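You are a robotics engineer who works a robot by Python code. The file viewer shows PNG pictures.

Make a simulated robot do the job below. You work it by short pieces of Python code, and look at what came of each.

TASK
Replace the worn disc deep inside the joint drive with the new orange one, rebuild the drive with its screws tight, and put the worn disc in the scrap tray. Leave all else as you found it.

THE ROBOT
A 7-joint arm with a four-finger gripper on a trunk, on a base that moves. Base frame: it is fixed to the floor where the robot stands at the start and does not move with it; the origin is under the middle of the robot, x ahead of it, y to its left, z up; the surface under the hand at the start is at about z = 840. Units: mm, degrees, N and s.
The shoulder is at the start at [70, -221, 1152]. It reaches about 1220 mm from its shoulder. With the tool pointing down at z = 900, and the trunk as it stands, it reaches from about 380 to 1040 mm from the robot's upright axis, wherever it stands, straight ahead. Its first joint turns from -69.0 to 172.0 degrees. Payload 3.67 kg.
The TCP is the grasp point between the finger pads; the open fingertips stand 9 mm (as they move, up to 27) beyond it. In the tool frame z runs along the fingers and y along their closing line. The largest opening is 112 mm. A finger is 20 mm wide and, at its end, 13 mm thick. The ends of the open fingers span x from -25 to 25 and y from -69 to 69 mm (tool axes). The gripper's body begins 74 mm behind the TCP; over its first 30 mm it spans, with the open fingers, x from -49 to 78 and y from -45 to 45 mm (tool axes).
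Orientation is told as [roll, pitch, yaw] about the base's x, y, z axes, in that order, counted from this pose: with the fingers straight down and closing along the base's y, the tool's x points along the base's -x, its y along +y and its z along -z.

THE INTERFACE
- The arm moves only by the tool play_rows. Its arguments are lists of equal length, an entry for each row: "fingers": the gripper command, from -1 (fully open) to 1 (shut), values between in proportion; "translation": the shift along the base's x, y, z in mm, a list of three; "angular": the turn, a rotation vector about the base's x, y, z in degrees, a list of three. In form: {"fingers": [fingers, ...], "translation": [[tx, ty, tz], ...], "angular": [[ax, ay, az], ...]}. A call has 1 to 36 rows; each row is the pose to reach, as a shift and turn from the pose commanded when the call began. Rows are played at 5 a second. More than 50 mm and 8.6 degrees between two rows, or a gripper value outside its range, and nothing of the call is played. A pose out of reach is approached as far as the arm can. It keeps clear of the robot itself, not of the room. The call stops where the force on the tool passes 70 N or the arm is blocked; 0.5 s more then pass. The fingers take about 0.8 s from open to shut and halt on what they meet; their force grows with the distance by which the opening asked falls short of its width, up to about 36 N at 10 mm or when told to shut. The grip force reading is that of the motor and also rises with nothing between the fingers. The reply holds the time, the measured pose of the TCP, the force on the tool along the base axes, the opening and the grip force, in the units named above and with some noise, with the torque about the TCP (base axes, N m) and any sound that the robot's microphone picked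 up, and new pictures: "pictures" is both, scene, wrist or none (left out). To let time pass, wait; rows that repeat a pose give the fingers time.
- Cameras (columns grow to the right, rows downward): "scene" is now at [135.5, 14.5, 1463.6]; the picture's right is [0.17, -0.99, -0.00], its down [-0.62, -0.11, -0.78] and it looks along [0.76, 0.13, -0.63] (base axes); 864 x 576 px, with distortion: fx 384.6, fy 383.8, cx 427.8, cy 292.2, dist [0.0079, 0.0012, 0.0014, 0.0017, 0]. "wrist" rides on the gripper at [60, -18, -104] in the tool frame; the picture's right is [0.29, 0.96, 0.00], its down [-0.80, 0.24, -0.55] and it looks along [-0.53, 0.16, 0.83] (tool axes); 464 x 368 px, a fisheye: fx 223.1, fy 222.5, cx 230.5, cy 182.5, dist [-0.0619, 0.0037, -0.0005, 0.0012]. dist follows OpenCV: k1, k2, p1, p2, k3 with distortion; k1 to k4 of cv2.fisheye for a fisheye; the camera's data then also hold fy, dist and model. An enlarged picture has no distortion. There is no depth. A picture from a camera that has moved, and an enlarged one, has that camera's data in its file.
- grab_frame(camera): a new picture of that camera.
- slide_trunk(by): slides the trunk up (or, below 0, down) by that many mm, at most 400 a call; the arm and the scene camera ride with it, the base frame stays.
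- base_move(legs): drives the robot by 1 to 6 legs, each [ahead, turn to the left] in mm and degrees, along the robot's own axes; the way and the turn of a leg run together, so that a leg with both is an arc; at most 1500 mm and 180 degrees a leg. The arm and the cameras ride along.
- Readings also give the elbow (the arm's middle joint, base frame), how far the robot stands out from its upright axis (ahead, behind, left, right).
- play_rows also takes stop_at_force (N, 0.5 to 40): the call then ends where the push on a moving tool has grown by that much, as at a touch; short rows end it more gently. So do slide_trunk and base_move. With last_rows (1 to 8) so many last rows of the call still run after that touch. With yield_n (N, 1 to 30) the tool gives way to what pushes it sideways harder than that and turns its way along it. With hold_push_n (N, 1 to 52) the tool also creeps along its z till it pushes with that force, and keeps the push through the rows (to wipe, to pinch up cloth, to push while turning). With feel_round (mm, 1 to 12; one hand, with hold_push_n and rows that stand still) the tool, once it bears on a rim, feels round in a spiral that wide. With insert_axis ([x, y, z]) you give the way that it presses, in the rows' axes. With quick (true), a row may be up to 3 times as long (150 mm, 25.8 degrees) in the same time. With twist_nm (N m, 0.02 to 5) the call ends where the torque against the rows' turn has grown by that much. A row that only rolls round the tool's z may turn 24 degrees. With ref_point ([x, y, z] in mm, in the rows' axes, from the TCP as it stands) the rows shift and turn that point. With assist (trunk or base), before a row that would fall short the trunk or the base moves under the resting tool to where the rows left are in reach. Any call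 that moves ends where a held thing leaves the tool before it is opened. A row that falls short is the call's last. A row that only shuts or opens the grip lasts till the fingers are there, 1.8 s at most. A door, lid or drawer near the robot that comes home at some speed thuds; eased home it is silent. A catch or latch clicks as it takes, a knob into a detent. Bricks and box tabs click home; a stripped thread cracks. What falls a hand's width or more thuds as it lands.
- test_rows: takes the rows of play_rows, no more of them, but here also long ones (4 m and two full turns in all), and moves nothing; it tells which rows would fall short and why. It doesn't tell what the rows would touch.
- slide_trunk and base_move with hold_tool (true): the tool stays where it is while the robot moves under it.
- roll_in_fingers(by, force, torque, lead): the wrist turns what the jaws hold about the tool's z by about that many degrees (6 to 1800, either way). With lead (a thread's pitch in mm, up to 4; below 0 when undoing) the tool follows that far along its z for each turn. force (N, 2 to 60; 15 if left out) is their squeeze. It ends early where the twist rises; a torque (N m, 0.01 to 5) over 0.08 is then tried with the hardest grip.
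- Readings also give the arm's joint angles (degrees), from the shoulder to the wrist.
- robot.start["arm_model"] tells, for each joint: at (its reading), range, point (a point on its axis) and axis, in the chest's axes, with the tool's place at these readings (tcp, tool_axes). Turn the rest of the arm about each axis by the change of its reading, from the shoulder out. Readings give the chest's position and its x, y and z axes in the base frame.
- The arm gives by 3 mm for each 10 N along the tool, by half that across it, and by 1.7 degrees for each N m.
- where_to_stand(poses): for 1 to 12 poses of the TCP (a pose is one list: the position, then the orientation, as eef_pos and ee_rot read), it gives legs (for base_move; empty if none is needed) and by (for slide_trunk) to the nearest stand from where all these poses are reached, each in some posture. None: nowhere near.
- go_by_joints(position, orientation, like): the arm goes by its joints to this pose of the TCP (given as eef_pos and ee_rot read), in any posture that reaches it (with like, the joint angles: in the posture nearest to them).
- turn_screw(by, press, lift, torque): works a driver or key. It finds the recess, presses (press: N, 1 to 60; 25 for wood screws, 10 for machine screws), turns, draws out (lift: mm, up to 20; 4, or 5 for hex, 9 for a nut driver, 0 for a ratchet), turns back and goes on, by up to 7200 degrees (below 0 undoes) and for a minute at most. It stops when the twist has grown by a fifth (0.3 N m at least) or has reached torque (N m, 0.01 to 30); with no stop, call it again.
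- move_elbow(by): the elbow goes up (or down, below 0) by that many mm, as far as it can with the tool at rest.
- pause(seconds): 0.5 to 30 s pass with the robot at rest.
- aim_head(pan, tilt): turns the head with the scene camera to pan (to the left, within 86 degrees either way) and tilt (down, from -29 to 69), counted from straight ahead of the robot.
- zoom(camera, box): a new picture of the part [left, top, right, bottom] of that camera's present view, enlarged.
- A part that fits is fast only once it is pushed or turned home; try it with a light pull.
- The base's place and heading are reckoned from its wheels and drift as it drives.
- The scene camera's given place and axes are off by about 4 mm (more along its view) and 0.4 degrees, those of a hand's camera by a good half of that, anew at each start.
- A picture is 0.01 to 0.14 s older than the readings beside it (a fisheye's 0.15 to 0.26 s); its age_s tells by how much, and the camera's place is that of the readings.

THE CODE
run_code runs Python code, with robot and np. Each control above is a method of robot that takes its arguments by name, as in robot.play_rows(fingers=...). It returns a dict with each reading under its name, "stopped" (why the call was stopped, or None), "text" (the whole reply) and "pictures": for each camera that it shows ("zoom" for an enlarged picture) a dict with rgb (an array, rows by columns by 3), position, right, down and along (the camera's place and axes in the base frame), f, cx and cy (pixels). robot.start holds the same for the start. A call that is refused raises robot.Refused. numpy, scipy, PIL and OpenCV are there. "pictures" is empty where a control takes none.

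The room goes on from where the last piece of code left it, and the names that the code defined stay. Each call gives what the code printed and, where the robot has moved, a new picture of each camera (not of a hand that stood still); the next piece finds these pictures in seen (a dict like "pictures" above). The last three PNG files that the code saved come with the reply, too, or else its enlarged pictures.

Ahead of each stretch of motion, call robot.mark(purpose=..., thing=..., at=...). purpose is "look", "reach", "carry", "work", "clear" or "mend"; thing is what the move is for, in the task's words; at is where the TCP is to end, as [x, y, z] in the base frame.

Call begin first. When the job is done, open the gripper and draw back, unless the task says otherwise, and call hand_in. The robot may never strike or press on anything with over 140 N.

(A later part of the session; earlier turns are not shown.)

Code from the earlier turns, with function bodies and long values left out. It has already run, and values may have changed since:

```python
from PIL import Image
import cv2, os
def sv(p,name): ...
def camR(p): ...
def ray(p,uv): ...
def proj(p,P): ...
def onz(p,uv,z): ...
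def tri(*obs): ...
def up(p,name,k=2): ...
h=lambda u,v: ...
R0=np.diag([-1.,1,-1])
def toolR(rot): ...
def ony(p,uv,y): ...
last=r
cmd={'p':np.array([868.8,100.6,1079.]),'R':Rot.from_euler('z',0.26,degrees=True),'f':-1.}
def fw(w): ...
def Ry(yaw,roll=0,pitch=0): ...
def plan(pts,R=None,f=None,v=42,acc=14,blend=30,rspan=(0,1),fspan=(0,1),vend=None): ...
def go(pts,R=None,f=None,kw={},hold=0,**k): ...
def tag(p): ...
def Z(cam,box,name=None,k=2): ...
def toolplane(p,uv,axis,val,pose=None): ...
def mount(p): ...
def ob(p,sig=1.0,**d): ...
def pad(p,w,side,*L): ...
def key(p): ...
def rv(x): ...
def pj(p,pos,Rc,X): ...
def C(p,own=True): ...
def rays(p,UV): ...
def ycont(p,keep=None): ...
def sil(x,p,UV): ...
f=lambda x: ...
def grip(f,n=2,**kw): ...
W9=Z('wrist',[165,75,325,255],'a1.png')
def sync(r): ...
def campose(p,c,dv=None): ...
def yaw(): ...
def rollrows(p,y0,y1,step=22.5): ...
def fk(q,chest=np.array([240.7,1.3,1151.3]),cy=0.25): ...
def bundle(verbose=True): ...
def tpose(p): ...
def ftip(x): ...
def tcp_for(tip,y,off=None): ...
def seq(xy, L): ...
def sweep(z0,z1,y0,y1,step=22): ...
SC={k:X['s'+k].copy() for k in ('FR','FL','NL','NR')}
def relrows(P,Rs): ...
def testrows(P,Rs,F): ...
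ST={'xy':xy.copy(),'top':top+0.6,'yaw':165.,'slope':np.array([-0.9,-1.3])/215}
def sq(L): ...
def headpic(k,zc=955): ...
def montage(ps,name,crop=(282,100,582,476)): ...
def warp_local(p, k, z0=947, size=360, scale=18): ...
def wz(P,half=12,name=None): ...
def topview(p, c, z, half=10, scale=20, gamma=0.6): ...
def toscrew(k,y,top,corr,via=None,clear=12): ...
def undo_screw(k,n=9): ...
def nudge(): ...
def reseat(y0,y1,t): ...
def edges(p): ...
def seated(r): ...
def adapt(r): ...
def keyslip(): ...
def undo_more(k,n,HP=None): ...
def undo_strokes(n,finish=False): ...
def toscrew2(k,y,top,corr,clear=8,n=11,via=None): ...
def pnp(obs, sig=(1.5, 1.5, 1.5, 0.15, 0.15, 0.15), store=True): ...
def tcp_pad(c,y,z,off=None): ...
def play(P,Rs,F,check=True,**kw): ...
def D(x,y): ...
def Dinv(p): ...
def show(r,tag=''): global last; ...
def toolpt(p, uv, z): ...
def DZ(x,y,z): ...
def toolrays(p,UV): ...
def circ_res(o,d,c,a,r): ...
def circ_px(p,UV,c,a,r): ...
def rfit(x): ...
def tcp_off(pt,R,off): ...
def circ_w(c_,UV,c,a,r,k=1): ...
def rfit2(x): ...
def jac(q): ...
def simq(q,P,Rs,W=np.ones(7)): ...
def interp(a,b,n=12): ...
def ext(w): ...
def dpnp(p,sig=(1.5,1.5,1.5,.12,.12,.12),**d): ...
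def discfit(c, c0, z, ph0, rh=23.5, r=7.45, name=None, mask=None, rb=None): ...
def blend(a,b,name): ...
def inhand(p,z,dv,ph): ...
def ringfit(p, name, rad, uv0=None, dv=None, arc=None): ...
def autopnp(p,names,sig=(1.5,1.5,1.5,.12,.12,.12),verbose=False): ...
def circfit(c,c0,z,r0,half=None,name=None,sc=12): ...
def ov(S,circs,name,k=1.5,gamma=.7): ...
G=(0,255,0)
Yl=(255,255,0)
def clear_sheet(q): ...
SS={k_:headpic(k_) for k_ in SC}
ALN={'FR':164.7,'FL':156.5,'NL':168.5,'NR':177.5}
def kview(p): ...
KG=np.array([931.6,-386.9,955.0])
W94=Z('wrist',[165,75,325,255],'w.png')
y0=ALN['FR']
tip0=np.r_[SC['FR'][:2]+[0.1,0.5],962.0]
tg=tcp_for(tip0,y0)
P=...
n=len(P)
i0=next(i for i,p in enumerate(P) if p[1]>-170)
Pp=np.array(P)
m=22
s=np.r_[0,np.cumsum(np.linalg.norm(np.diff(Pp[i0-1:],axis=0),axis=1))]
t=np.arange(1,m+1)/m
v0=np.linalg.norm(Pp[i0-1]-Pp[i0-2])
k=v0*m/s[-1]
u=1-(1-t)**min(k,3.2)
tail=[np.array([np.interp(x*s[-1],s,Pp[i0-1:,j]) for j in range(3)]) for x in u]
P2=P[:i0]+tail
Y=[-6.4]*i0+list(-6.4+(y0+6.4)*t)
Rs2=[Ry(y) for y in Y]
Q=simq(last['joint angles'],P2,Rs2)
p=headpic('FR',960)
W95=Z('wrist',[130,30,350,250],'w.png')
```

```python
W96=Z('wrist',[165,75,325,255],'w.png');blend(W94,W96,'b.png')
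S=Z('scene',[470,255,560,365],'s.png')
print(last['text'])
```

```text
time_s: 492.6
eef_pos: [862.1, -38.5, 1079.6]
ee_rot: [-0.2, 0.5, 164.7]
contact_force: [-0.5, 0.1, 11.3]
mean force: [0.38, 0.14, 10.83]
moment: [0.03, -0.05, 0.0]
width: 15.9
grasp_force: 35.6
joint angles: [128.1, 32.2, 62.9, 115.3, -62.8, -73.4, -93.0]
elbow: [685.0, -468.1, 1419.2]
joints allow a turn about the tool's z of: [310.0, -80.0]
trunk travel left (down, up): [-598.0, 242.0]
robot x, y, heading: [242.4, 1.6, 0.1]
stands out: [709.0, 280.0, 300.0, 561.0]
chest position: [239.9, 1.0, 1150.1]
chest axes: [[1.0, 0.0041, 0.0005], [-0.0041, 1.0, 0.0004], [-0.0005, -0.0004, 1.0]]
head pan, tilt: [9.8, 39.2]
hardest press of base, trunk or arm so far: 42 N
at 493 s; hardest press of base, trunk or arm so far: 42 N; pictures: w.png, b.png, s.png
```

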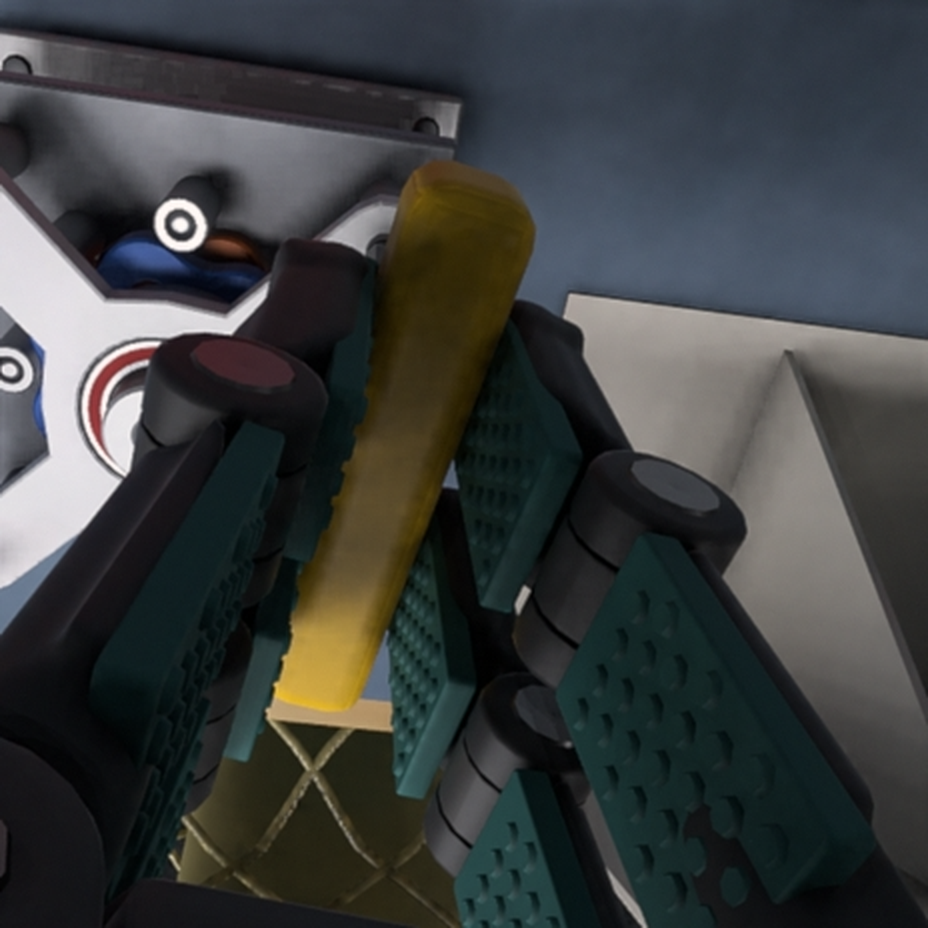

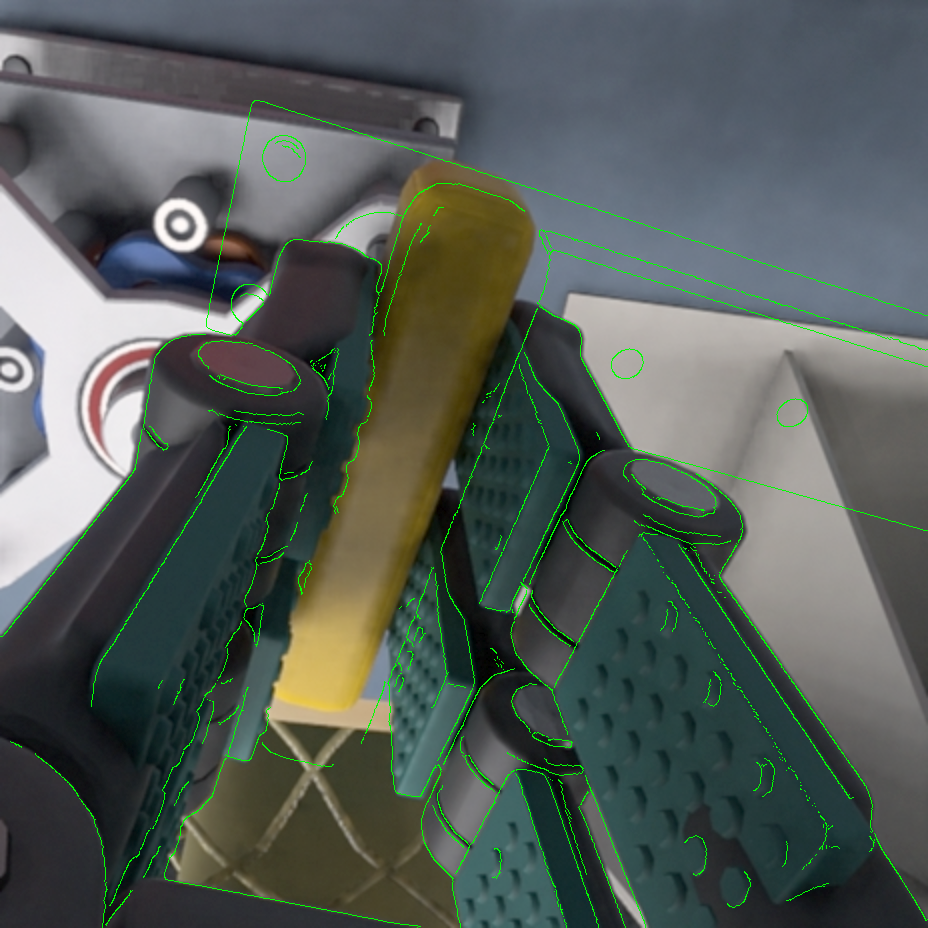

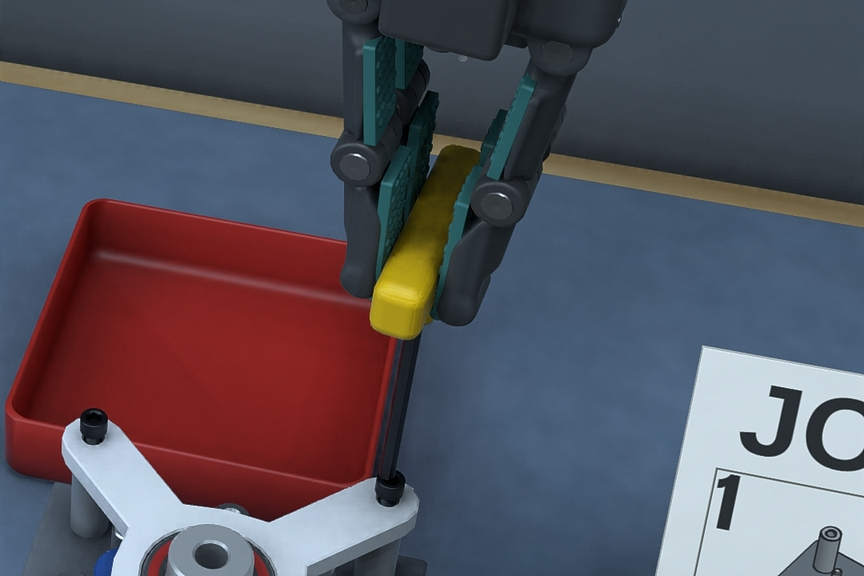

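```python
def ends(p):
    im=p['rgb'].astype(float);y=(im[...,1]-im[...,2])/(im.sum(2)+30)
    m=(y>0.07)&(im[...,0]>im[...,1]);n,lab,st,ce=cv2.connectedComponentsWithStats(m.astype(np.uint8));i=1+np.argmax(st[1:,4]);pts=np.argwhere(lab==i)[:,::-1]
    return pts
c0=None
for nm,p,dz in (('9',W9,0),('94',W94,0),('96',W96,9),('96',W96,11),('96',W96,13)):
    pts=ends(p);c=C(p,own=False);P0,Rt=p['cmd'][0],p['cmd'][1].as_matrix()@R0
    o=Rt.T@(np.array(c['position'])-P0)
    d=np.array([Rt.T@ray(c,uv)[1] for uv in pts[::3]])
    def at(z): return o+d*((z-o[2])/d[:,2])[:,None]
    A=at(12+dz);B=at(-2+dz)
    print(nm,dz,'near end',np.percentile(A[:,0],99.9).round(2),'far end',np.percentile(B[:,0],0.1).round(2),'y+',np.percentile(B[:,1],99.5).round(2))
b=dpnp(W95,rF=(279,450),rL=(165,546));
cs=C(S)
for z in (1079.6-7,1079.6-16,1079.6-25): print(z,onz(cs,(395,300),z))
p=headpic('FR',975);ov(p,[((*SC['FR'][:2],z),2.7,Yl) for z in (957,970,985)],'f.png')
p=Z('scene',[495,305,531,352]);ov(p,[((*SC['FR'][:2],z),2.7,Yl) for z in (957,980,1000,1020,1040,1055)],'f2.png')
```

```text
9 0 near end 37.96 far end -41.36 y+ 8.85
94 0 near end 39.03 far end -40.04 y+ 10.12
96 9 near end 39.3 far end -83.13 y+ 35.05
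96 11 near end 38.97 far end -85.7 y+ 36.02
96 13 near end 38.64 far end -88.27 y+ 36.99
pnp [0.07 1.   1.54 0.04 0.01 0.  ] rms px 0.35133762208852415
1072.6 [ 819.79  -26.14 1072.6 ]
1063.6 [ 830.09  -27.08 1063.6 ]
1054.6 [ 840.38  -28.01 1054.6 ]
at 493 s; hardest press of base, trunk or arm so far: 42 N; pictures: f.png, f2.png
```

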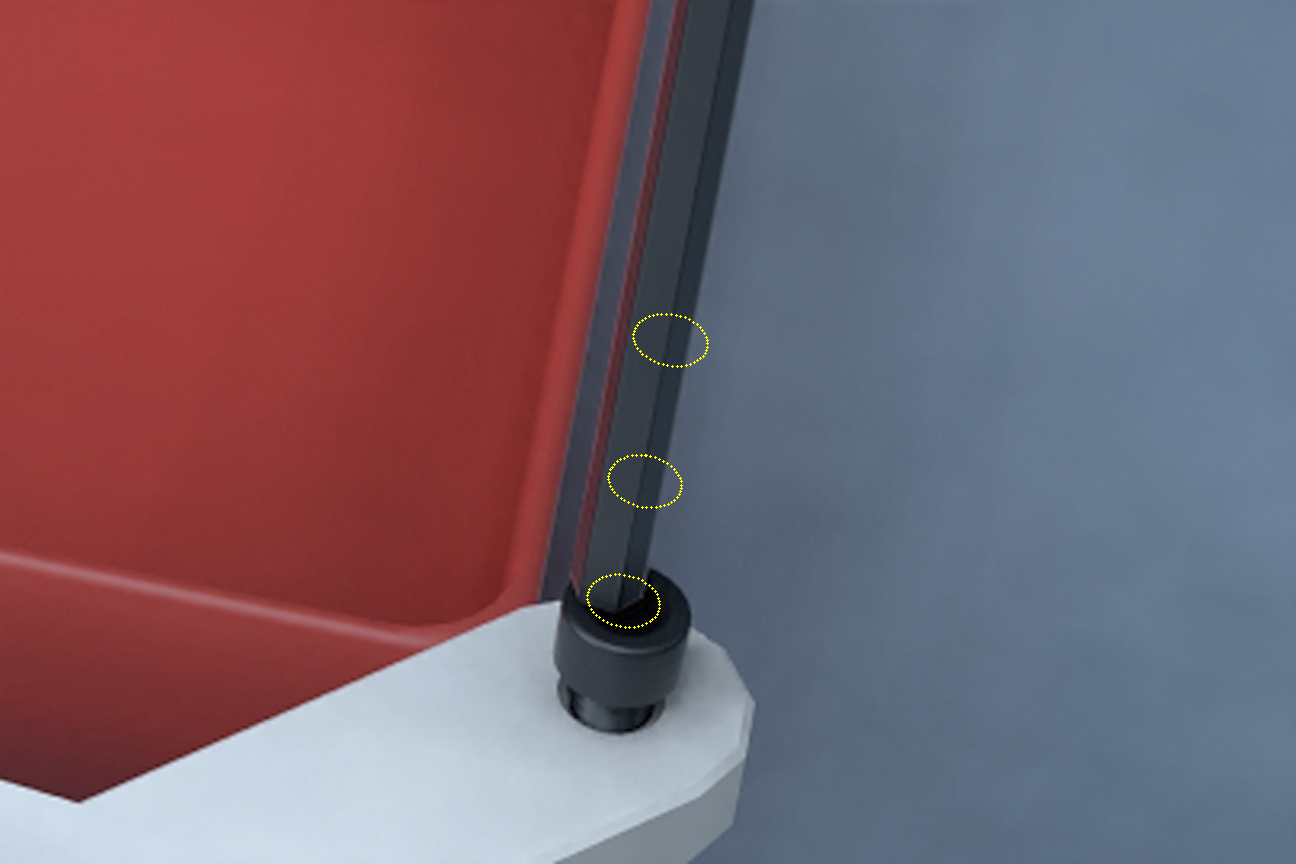

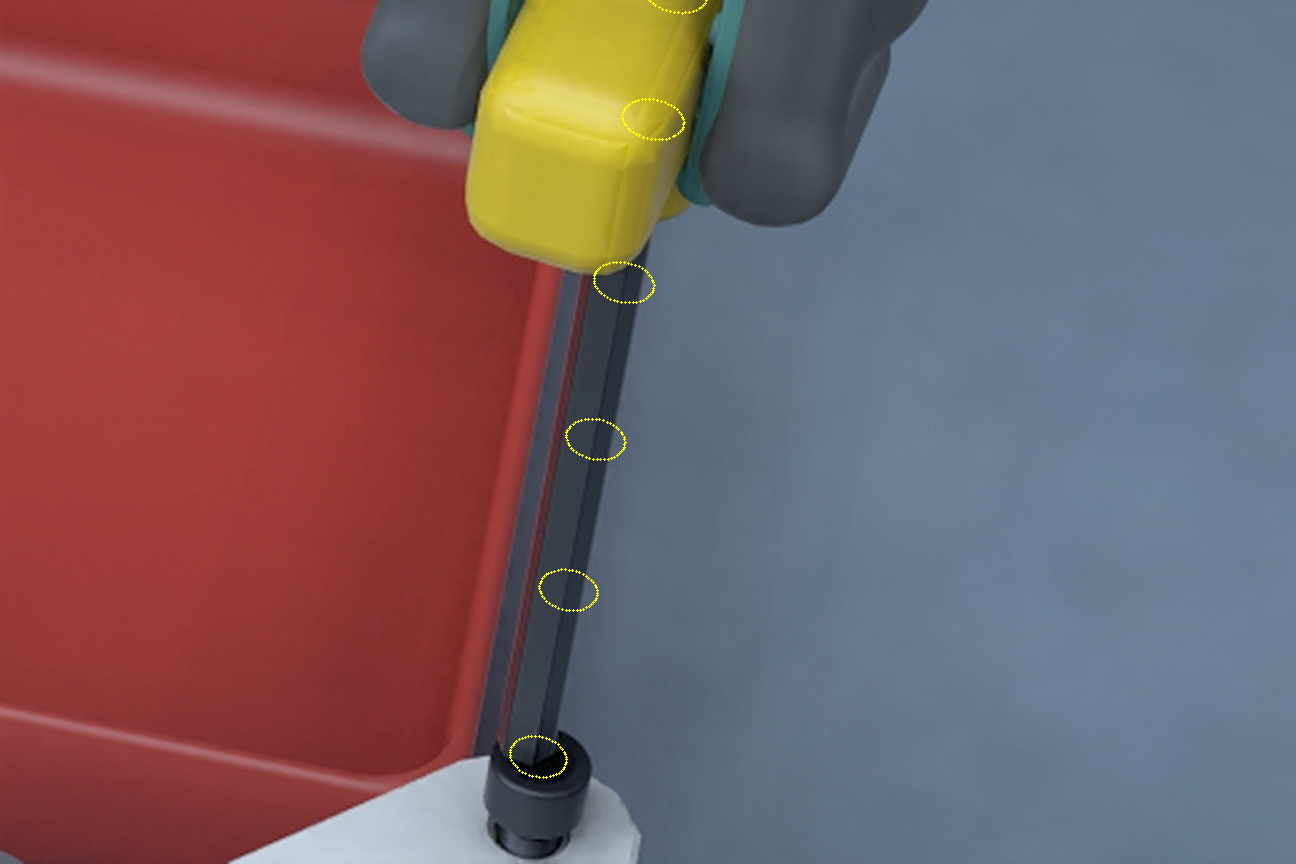

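```python
print(toolpt(W96,(315,709),9),toolpt(W94,(315,764),-2))
robot.mark(purpose='mend',thing='hex key',at=[860.6,-37.9,1084])
TIPO=np.array([0.,0.,121.]);ST.update(xy=np.array([860.65,-37.9]),top=956.3,yaw=y0)
p0=cmd['p'].copy()
r=play([p0+[0,0,4],p0+[-.6,-.4,8],np.r_[ST['xy'],1084],np.r_[ST['xy'],1084],np.r_[ST['xy'],1084]],[cmd['R']]*5,[1]*5)
def sockview(k,z=956.5,name='f.png',ztip=None):
    p=headpic(k,z+2);im=topview(C(p),SC[k],z,half=9,scale=30,gamma=.45);cv2.circle(im,(270,270),int(4.75*30),(0,255,0),1)
    if ztip is not None:
        im2=topview(C(p),SC[k],ztip,half=9,scale=30,gamma=.45);cv2.circle(im2,(270,270),int(2.7*30),(255,255,0),1);im=np.hstack([im,im2])
    if name: Image.fromarray(im).save(name)
    return im
sockview('FR',ztip=963);print(keyslip())
```

```text
[-39.88   1.26   9.  ] [-40.5    2.02  -2.  ]
t 493.7 cmd [ 860.65  -37.9  1084.  ] [  0.    0.  164.7] err [-0.95 -0.4   0.6 ] rot [0.0, 0.2, 164.5] F [0.0, -0.3, -1.9] M [-0.02, 0.03, 0.01] w 15.9 g 35.9 q1,6,7 [128.6, -73.8, -93.1] elbow [680.0, -469.3, 1421.2]
   | mean force: [-0.12, -0.57, -0.1]
(178, 800)
at 494 s; hardest press of base, trunk or arm so far: 42 N; pictures: scene, wrist, f.png
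```

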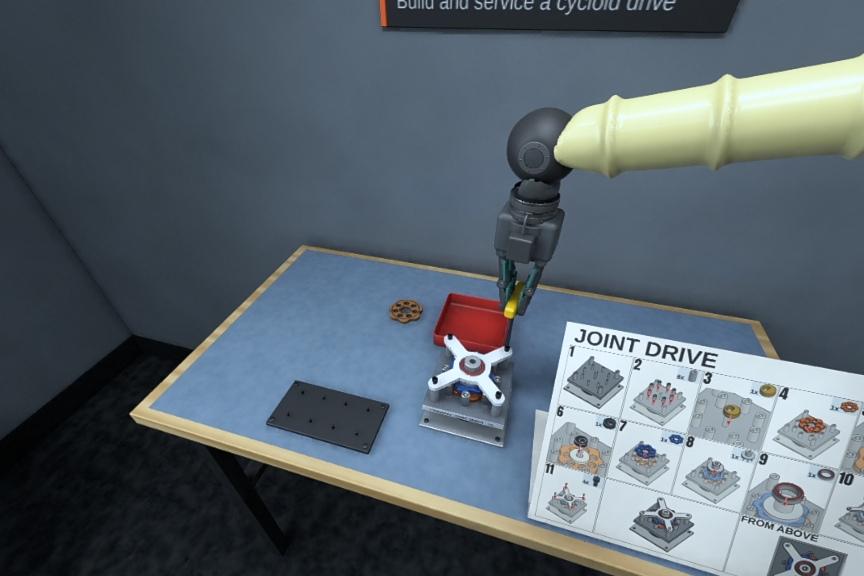

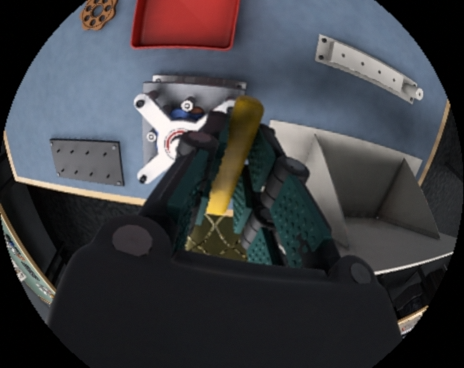

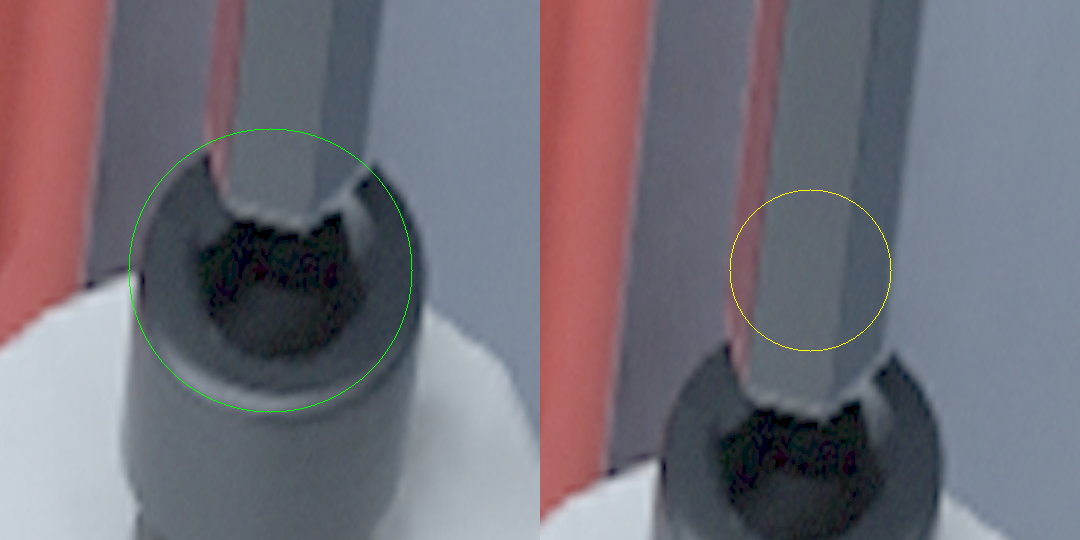

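```python
ps=[headpic('FR',958) for i in range(4)]
def tv(p): return topview(C(p),SC['FR'],956.6,half=7,scale=35,gamma=1).astype(float)
a=tv(SS['FR']);b=np.mean([tv(p) for p in ps],0)
f=lambda x:np.clip(255*(x/60)**.6,0,255).astype(np.uint8)
Image.fromarray(np.hstack([f(a),f(b)])).save('f.png')
```

```text
at 494 s; hardest press of base, trunk or arm so far: 42 N; pictures: f.png
```

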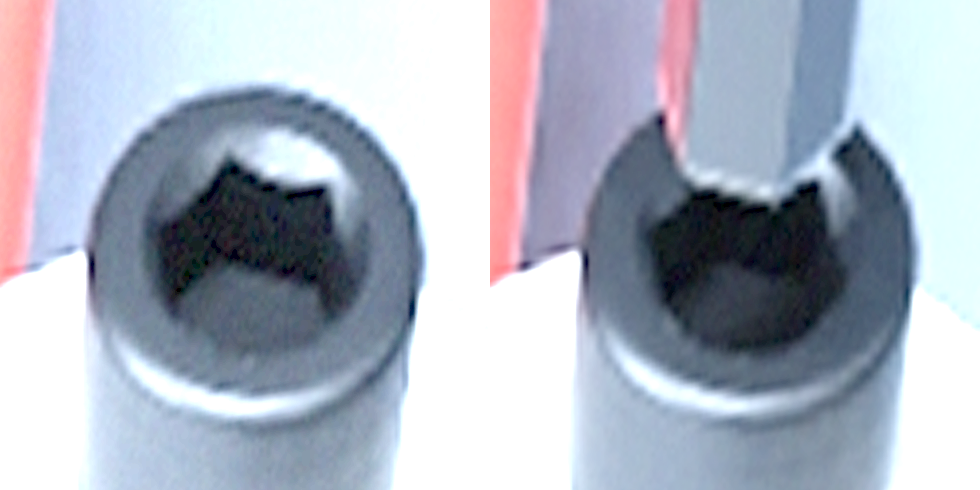

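```python
robot.mark(purpose='work',thing='far right screw',at=[861,-38.2,1073])
ST['xy']=np.array([861.1,-38.15]);ST['yaw']=165.5;t=ST['top']=956.6
r=play(*sq([(t+3,165.5),(t+.5,165.5),(t-2,165.5),(t-4.2,165.5),(t-4.2,165.5),(t-4.2,165.5)]))
sockview('FR');
```

```text
t 495.0 cmd [ 861.1   -38.15 1073.4 ] [  0.    0.  165.5] err [-0.1  -0.25  2.1 ] rot [0.0, 0.1, 165.5] F [-0.1, -0.7, 5.4] M [-0.04, 0.0, -0.01] w 15.9 g 35.4 q1,6,7 [128.1, -73.2, -93.9] elbow [685.8, -467.2, 1422.5]
   | mean force: [-0.42, -0.18, 4.79]
at 495 s; hardest press of base, trunk or arm so far: 42 N; pictures: scene, wrist, f.png
```

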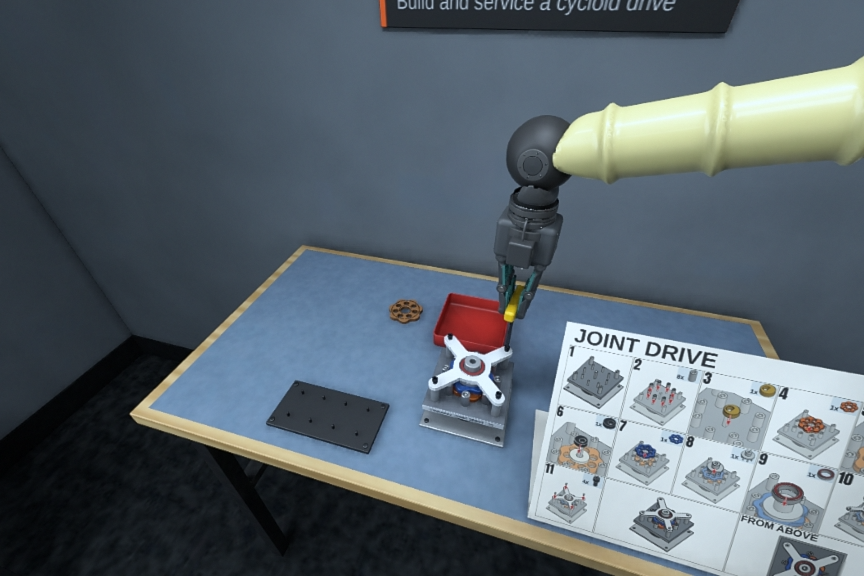

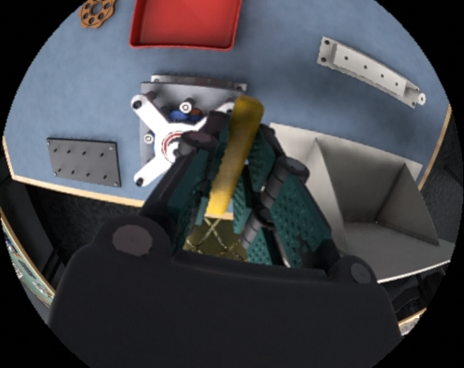

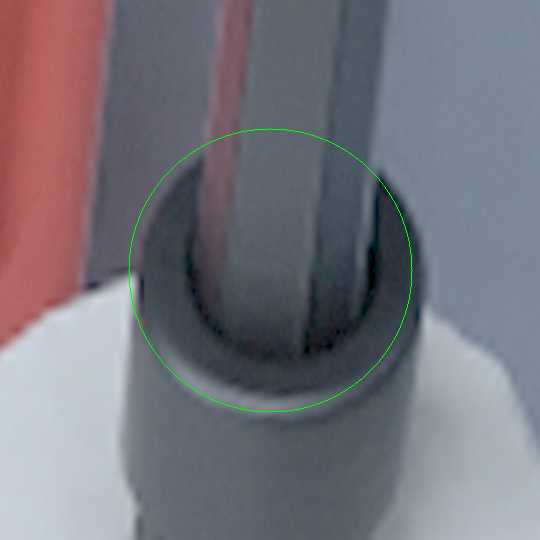

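```python
def cw(y0,y1,t,step=23):
    n=int(np.ceil((y0-y1-8)/step))
    d=(y0-y1-6)/360
    return [(t-4.6,y0-8)]+sweep(t-4.6,t-4.6-d,y0-8,y1,step),t-d
L,t=cw(165.5,-21,ST['top'])
r=play(*sq(L+[L[-1]]*2),twist_nm=0.5);ST['top']=t;ST['yaw']=-21
HP=[SS['FR'],headpic('FR')]
Image.fromarray(np.hstack([warp_local(p,'FR')[:,80:280] for p in HP])).save('a1.png')
```

```text
t 497.4 cmd [ 861.1   -38.15 1072.5 ] [  0.   0. -21.] err [-0.9  -0.55  1.9 ] rot [0.4, 0.0, -21.1] F [0.0, 1.1, 6.1] M [0.14, 0.05, 0.01] w 15.9 g 35.8 q1,6,7 [151.8, -48.5, 67.0] elbow [580.2, -302.3, 1590.2]
   | mean force: [0.57, 0.44, 4.97]
at 497 s; hardest press of base, trunk or arm so far: 42 N; pictures: scene, wrist, a1.png
```

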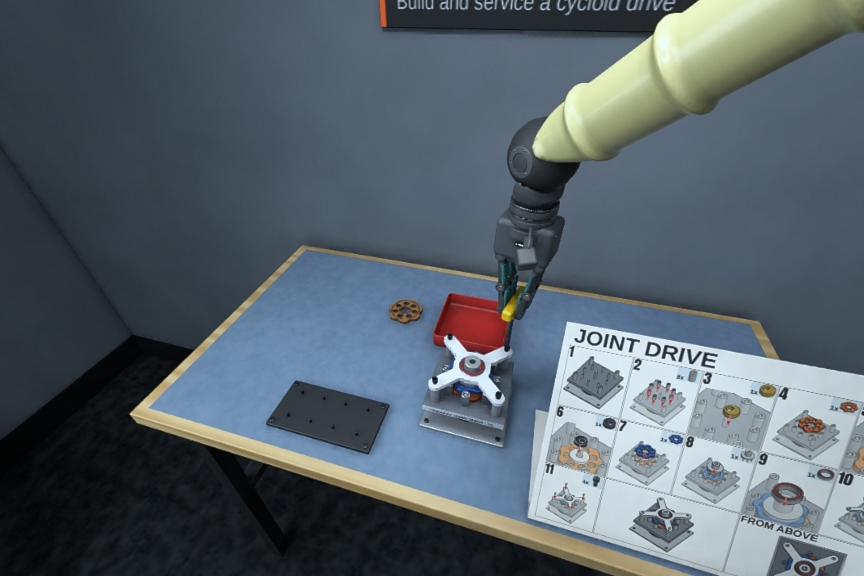

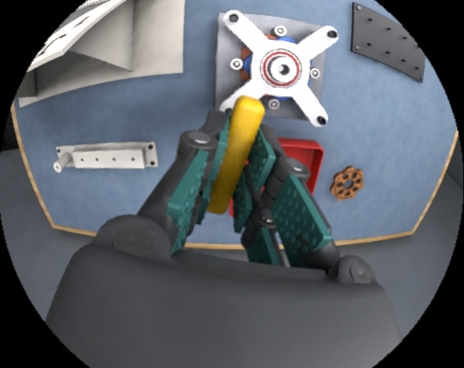

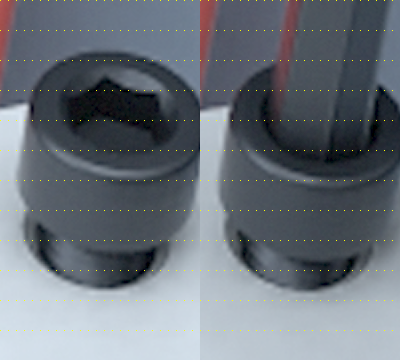

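```python
def kslip(p=None,name=None):
    p=p or Z('wrist',[165,75,325,255])
    im=cv2.GaussianBlur(p['rgb'],(0,0),.7).astype(float)
    m=(im[...,2]<0.42*im[...,1])&(im[...,0]>im[...,1])&(im[...,1]>25)
    m=cv2.morphologyEx(m.astype(np.uint8),cv2.MORPH_OPEN,np.ones((3,3),np.uint8))
    col=m[:,152:163].mean(1)>.5;col[392:]=False
    v1=np.where(col)[0].max();v0=np.where(m[:,222:234].mean(1)>.5)[0].min()
    zs=np.arange(-6,25,.1);x=np.array([toolpt(p,(315,2*v1+1),z)[0] for z in zs]);dz=zs[np.argmin(abs(x+40.5))]+2
    if name: blend(W96,p,name)
    return int(2*v0),int(2*v1),round(float(dz),1)
print(kslip(W94),kslip(W96),kslip(name='b.png'))
```

```text
(188, 760, 0.6) (182, 706, 12.2) (168, 704, 12.6)
at 497 s; hardest press of base, trunk or arm so far: 42 N; pictures: b.png
```

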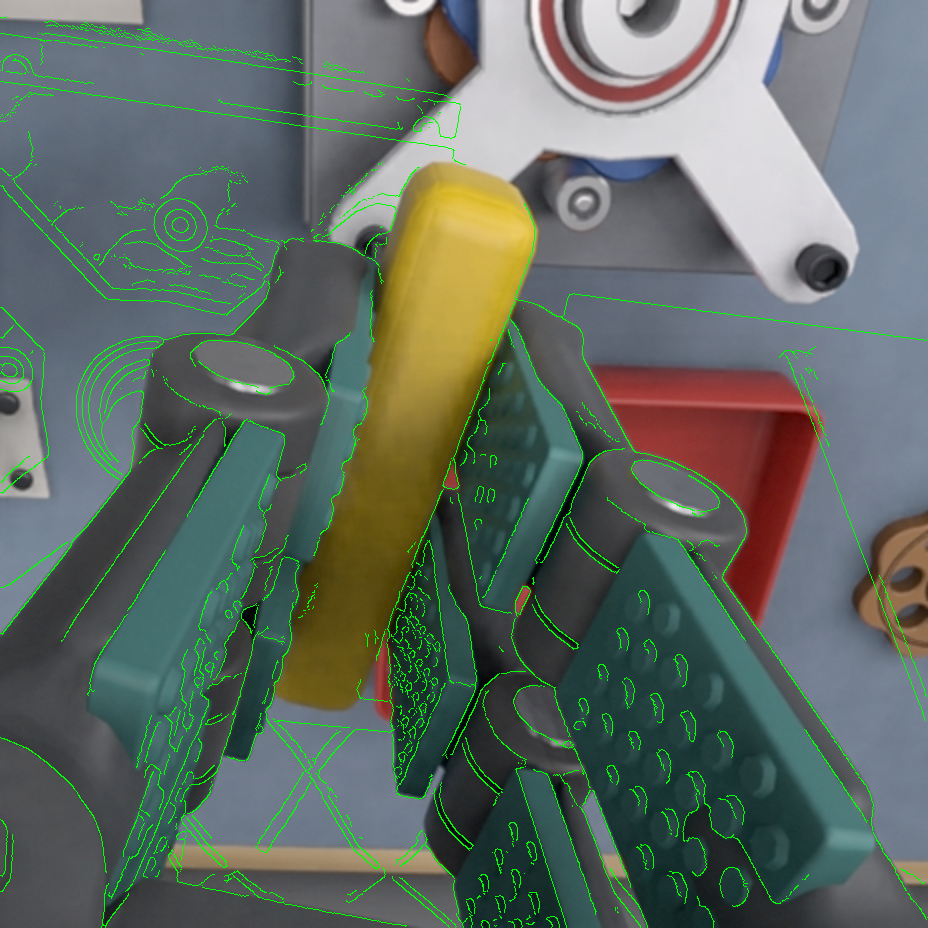

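```python
xy165=ST['xy'].copy();ST['slope']=np.array([0.00107,-0.0043]);ST['xy']=xy165-215.5*ST['slope']
YA,YB=165.0,-21.0
def back(t,y0=YB,y1=YA): return [(t-1.5,y0+1.5),(t+1.5,y0+2),(t+4,y0+3)]+sweep(t+4,t+3,y0+3,y1,23.5)+[(t+1,y1),(t-2,y1),(t-4.2,y1)]
def adapt2(r):
    ST['top']+=0.4*(r['contact_force'][2]-4.8)/3.3
    M=r['moment'];ST['xy']=ST['xy']+0.2*np.array([-M[1],M[0]])/0.121
def ok(r): return r['stopped'] is None and r['contact_force'][2]<10 and r['elbow'][2]>1380
def strokes(k,n):
    for i in range(n):
        L,t=cw(ST['yaw'],YB,ST['top']);ST['ang']+=ST['yaw']-YB-6
        r=play(*sq(L+back(t)));ST['top']=t;ST['yaw']=YA
        HP.append(headpic(k))
        if not ok(r): print('NOT SEATED');return False
        adapt2(r)
    return True
def strip(k): Image.fromarray(np.hstack([warp_local(p,k)[:,80:280] for p in HP[-7:]])).save('a1.png')
ST['ang']=180.5
r=play(*sq(back(ST['top'])));ST['yaw']=YA
if ok(r):
    adapt2(r);strokes('FR',2)
strip('FR');print(ST,kslip())
```

```text
t 500.4 cmd [ 861.1   -38.15 1072.9 ] [  0.   0. 165.] err [ 0.9  -0.55  5.3 ] rot [-0.2, 0.1, 164.9] F [-0.5, 0.0, 11.9] M [-0.01, -0.02, 0.03] w 15.9 g 35.9 q1,6,7 [127.3, -74.1, -92.9] elbow [683.3, -470.1, 1415.3]
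{'xy': array([860.87, -37.22]), 'top': 956.0986111111112, 'yaw': 165.0, 'slope': array([ 0., -0.]), 'ang': 180.5} (184, 706, 12.2)
at 500 s; hardest press of base, trunk or arm so far: 42 N; pictures: scene, wrist, a1.png
```

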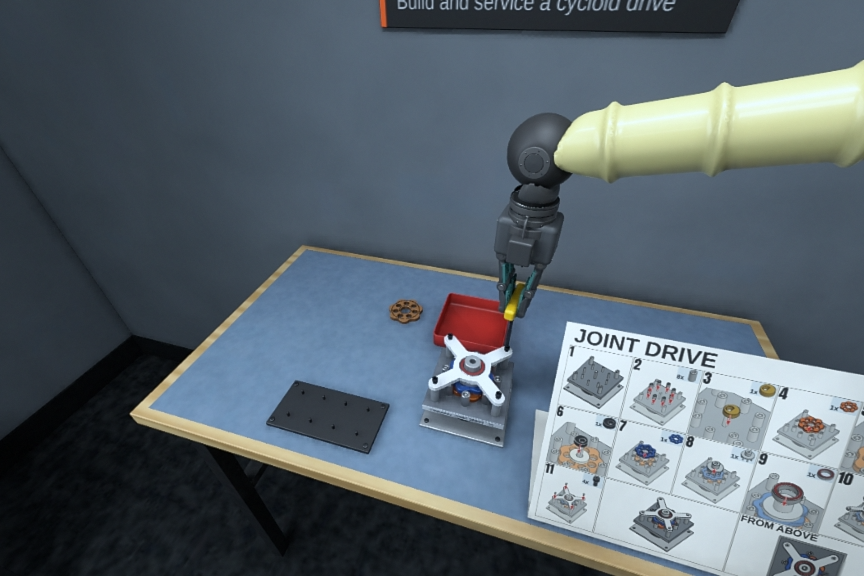

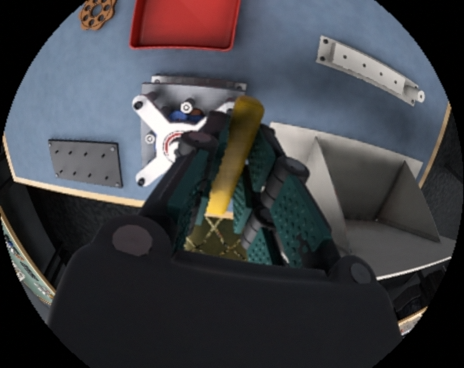

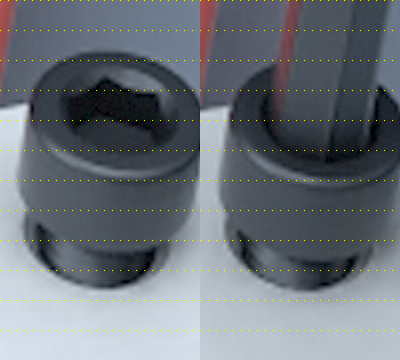

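```python
sockview('FR',z=956.0);
ps=[headpic('FR',958) for i in range(4)]
def tv(p,k='FR',z=956.0): return topview(C(p),SC[k],z,half=7,scale=45,gamma=1).astype(float)
b=np.mean([tv(p) for p in ps],0)
Image.fromarray(f(b)).save('f2.png')
```

```text
at 500 s; hardest press of base, trunk or arm so far: 42 N; pictures: f.png, f2.png
```

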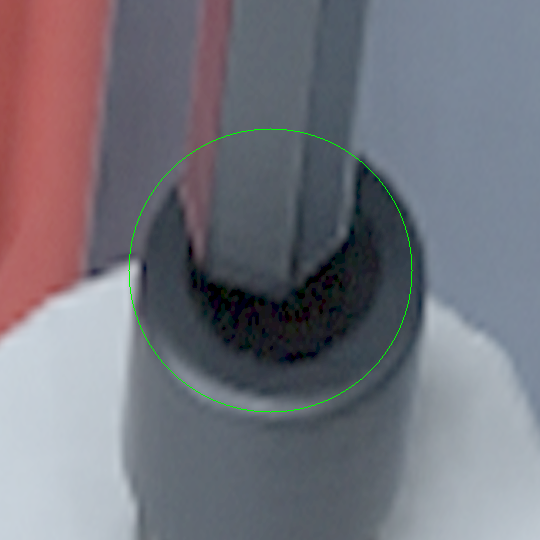

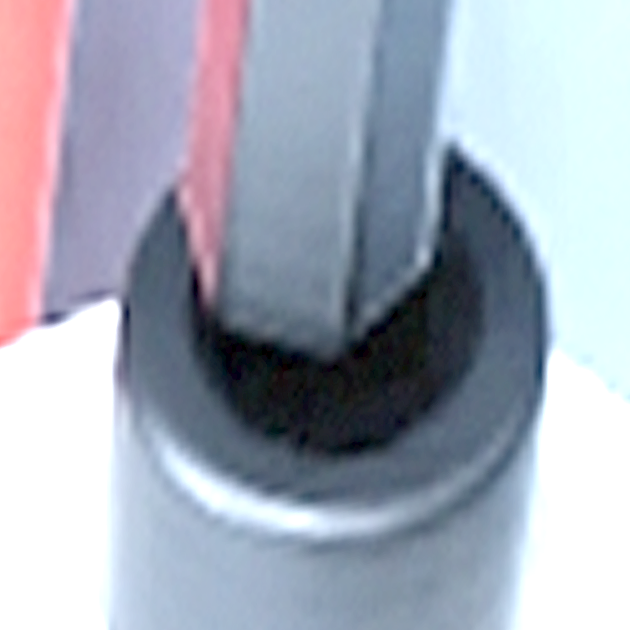

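```python
robot.mark(purpose='mend',thing='far right screw',at=[860,-38.5,1073])
t=ST['top']
P,Rs,F=sq([(t+0.5,YA),(t+2,YA),(t+1.5,YA),(t-2,YA),(t-4.2,YA),(t-4.2,YA)])
dl=np.array([-1.1,-0.35,0]);P=[P[0]]+[p+dl for p in P[1:]]
r=play(P,Rs,F)
sockview('FR',z=956.0);
```

```text
t 502.0 cmd [ 860.   -38.5 1072.9] [  0.   0. 165.] err [ 0.  -1.4  3.2] rot [0.0, 0.1, 164.6] F [0.5, -1.2, 4.5] M [-0.12, -0.04, 0.01] w 15.9 g 35.9 q1,6,7 [127.5, -73.9, -92.6] elbow [683.7, -471.1, 1414.4]
at 502 s; hardest press of base, trunk or arm so far: 42 N; pictures: scene, wrist, f.png
```

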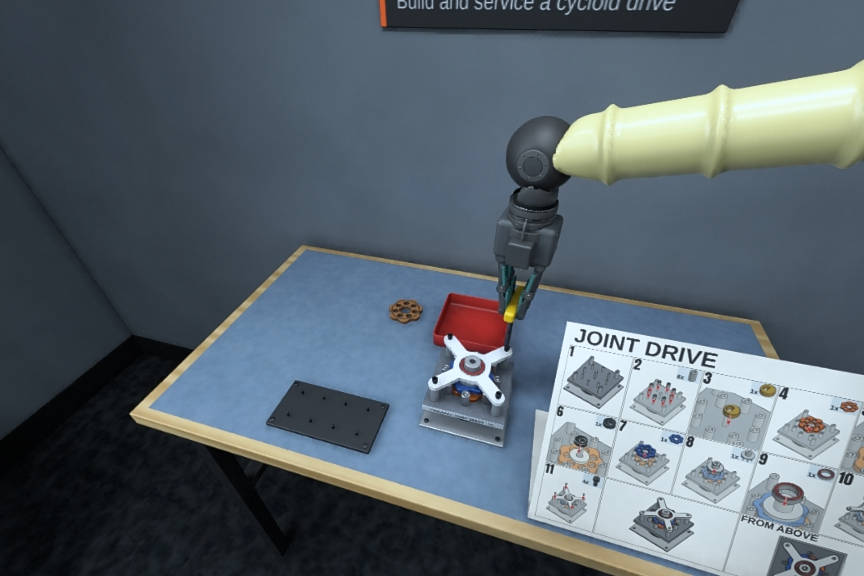

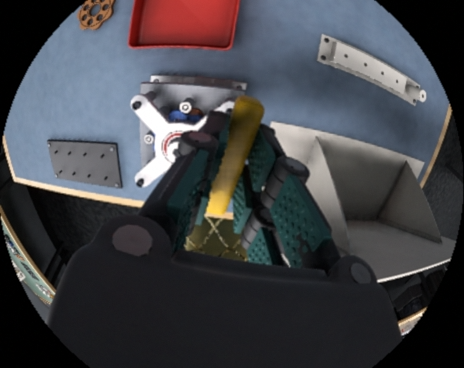

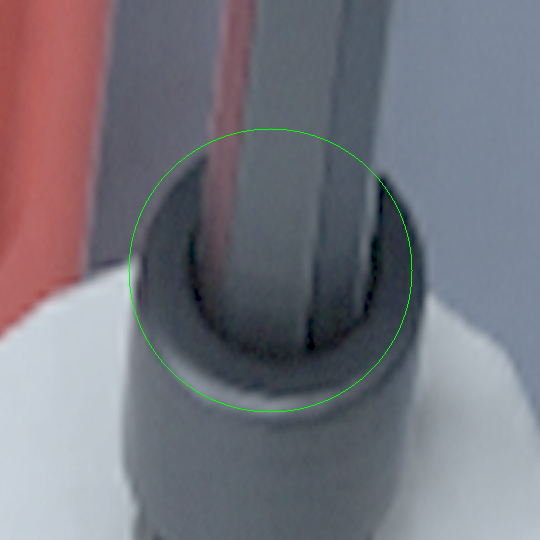

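```python
robot.mark(purpose='work',thing='far right screw',at=[860.2,-38.8,1070])
def setxy(a,b):
    ST['slope']=(np.array(a)-np.array(b))/186.;ST['xy']=np.array(a)-215*ST['slope']
setxy((860.2,-38.85),(860.9,-37.35))
def back(t,y0=YB,y1=YA): return [(t-1.5,y0+1.5),(t+1.5,y0+2)]+[(t+4,y0+8)]+sweep(t+4,t+3.5,y0+8,y1-20,23.5)+[(t+3,y1-6),(t+2,y1),(t+0.5,y1),(t-2,y1),(t-4.2,y1)]
strokes('FR',2)
strip('FR');print(ST,kslip())
```

```text
t 507.0 cmd [ 860.2   -38.85 1072.4 ] [  0.   0. 165.] err [ 0.7  -0.35  0.6 ] rot [0.1, -0.1, 164.8] F [-0.7, -0.5, 4.3] M [-0.1, 0.01, -0.03] w 15.9 g 35.8 q1,6,7 [127.0, -74.3, -92.7] elbow [684.8, -472.2, 1410.5]
t 512.2 cmd [ 860.18  -39.02 1071.84] [  0.   0. 165.] err [0.02 0.22 1.46] rot [-0.1, 0.0, 165.0] F [0.3, 1.0, 3.4] M [0.04, 0.01, -0.02] w 15.9 g 35.9 q1,6,7 [126.2, -74.8, -92.5] elbow [684.7, -473.9, 1404.6]
{'xy': array([860.98, -37.22]), 'top': 954.8683080808082, 'yaw': 165.0, 'slope': array([-0.  , -0.01]), 'ang': 540.5} (184, 708, 11.7)
at 512 s; hardest press of base, trunk or arm so far: 42 N; pictures: scene, wrist, a1.png
```

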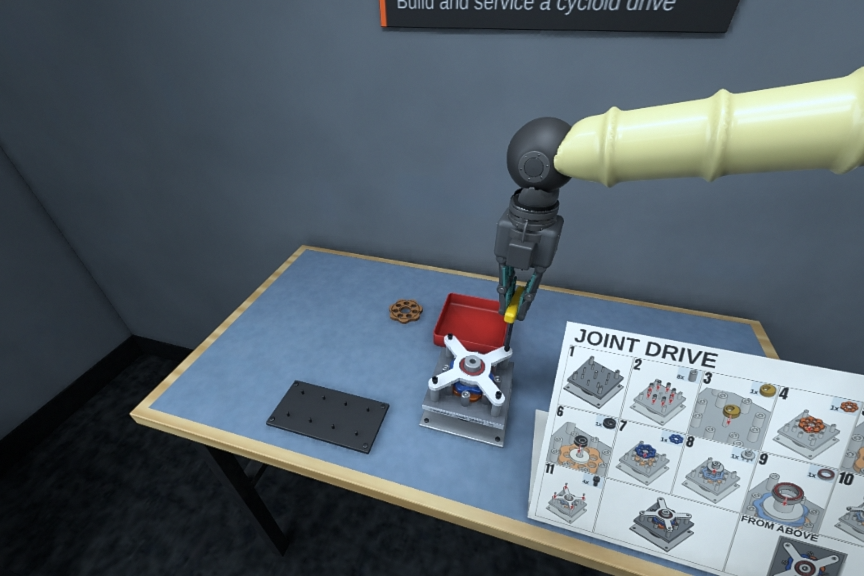

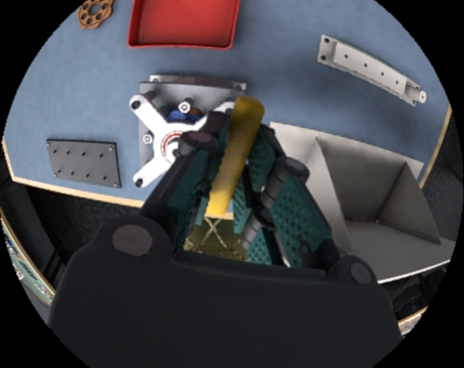

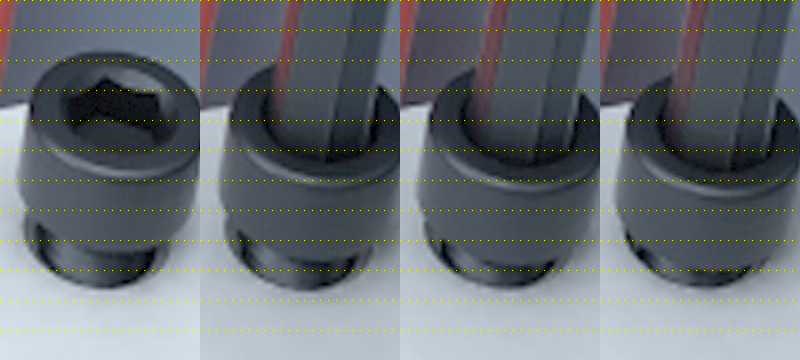

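```python
def ok(r): return r['stopped'] is None and r['contact_force'][2]<9.5 and r['elbow'][2]>1340
strokes('FR',3)
strip('FR');print(ST,kslip())
def headz(p,k,z0):
    # height of the head from its lower near silhouette and its top rim: returns overlay
    ims=[]
    for z in (z0-.5,z0,z0+.5):
        im=topview(C(p),SC[k],z,half=7,scale=25,gamma=.45);cv2.circle(im,(175,175),int(4.75*25),(0,255,0),1);cv2.putText(im,'%.1f'%z,(5,20),0,.7,(255,255,0),2);ims.append(im)
    return np.hstack(ims)
Image.fromarray(np.vstack([headz(SS['FR'],'FR',956.5),headz(HP[-1],'FR',953.5)])).save('f.png')
```

```text
t 517.5 cmd [ 860.17  -38.95 1071.17] [  0.   0. 165.] err [ 0.43 -0.05  0.93] rot [-0.1, -0.1, 164.9] F [-0.3, 0.4, 5.5] M [0.06, 0.06, 0.0] w 15.9 g 35.9 q1,6,7 [125.6, -75.2, -92.2] elbow [688.8, -476.8, 1401.0]
t 522.4 cmd [ 860.07  -38.85 1070.75] [  0.   0. 165.] err [-0.87 -0.15  3.05] rot [-0.1, 0.0, 164.9] F [-0.7, -0.5, 7.6] M [-0.03, 0.08, 0.01] w 15.9 g 35.2 q1,6,7 [124.9, -75.9, -91.9] elbow [693.2, -479.0, 1397.9]
t 527.4 cmd [ 859.94  -38.9  1070.59] [  0.   0. 165.] err [-0.74  0.5   0.41] rot [0.2, 0.3, 164.8] F [-0.3, -2.0, 1.3] M [-0.16, 0.05, 0.0] w 15.9 g 35.7 q1,6,7 [124.6, -76.2, -91.2] elbow [694.3, -479.1, 1393.2]
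{'xy': array([860.66, -37.43]), 'top': 953.3683080808083, 'yaw': 165.0, 'slope': array([-0.  , -0.01]), 'ang': 1080.5} (186, 712, 10.8)
at 527 s; hardest press of base, trunk or arm so far: 42 N; pictures: scene, wrist, a1.png, f.png
```

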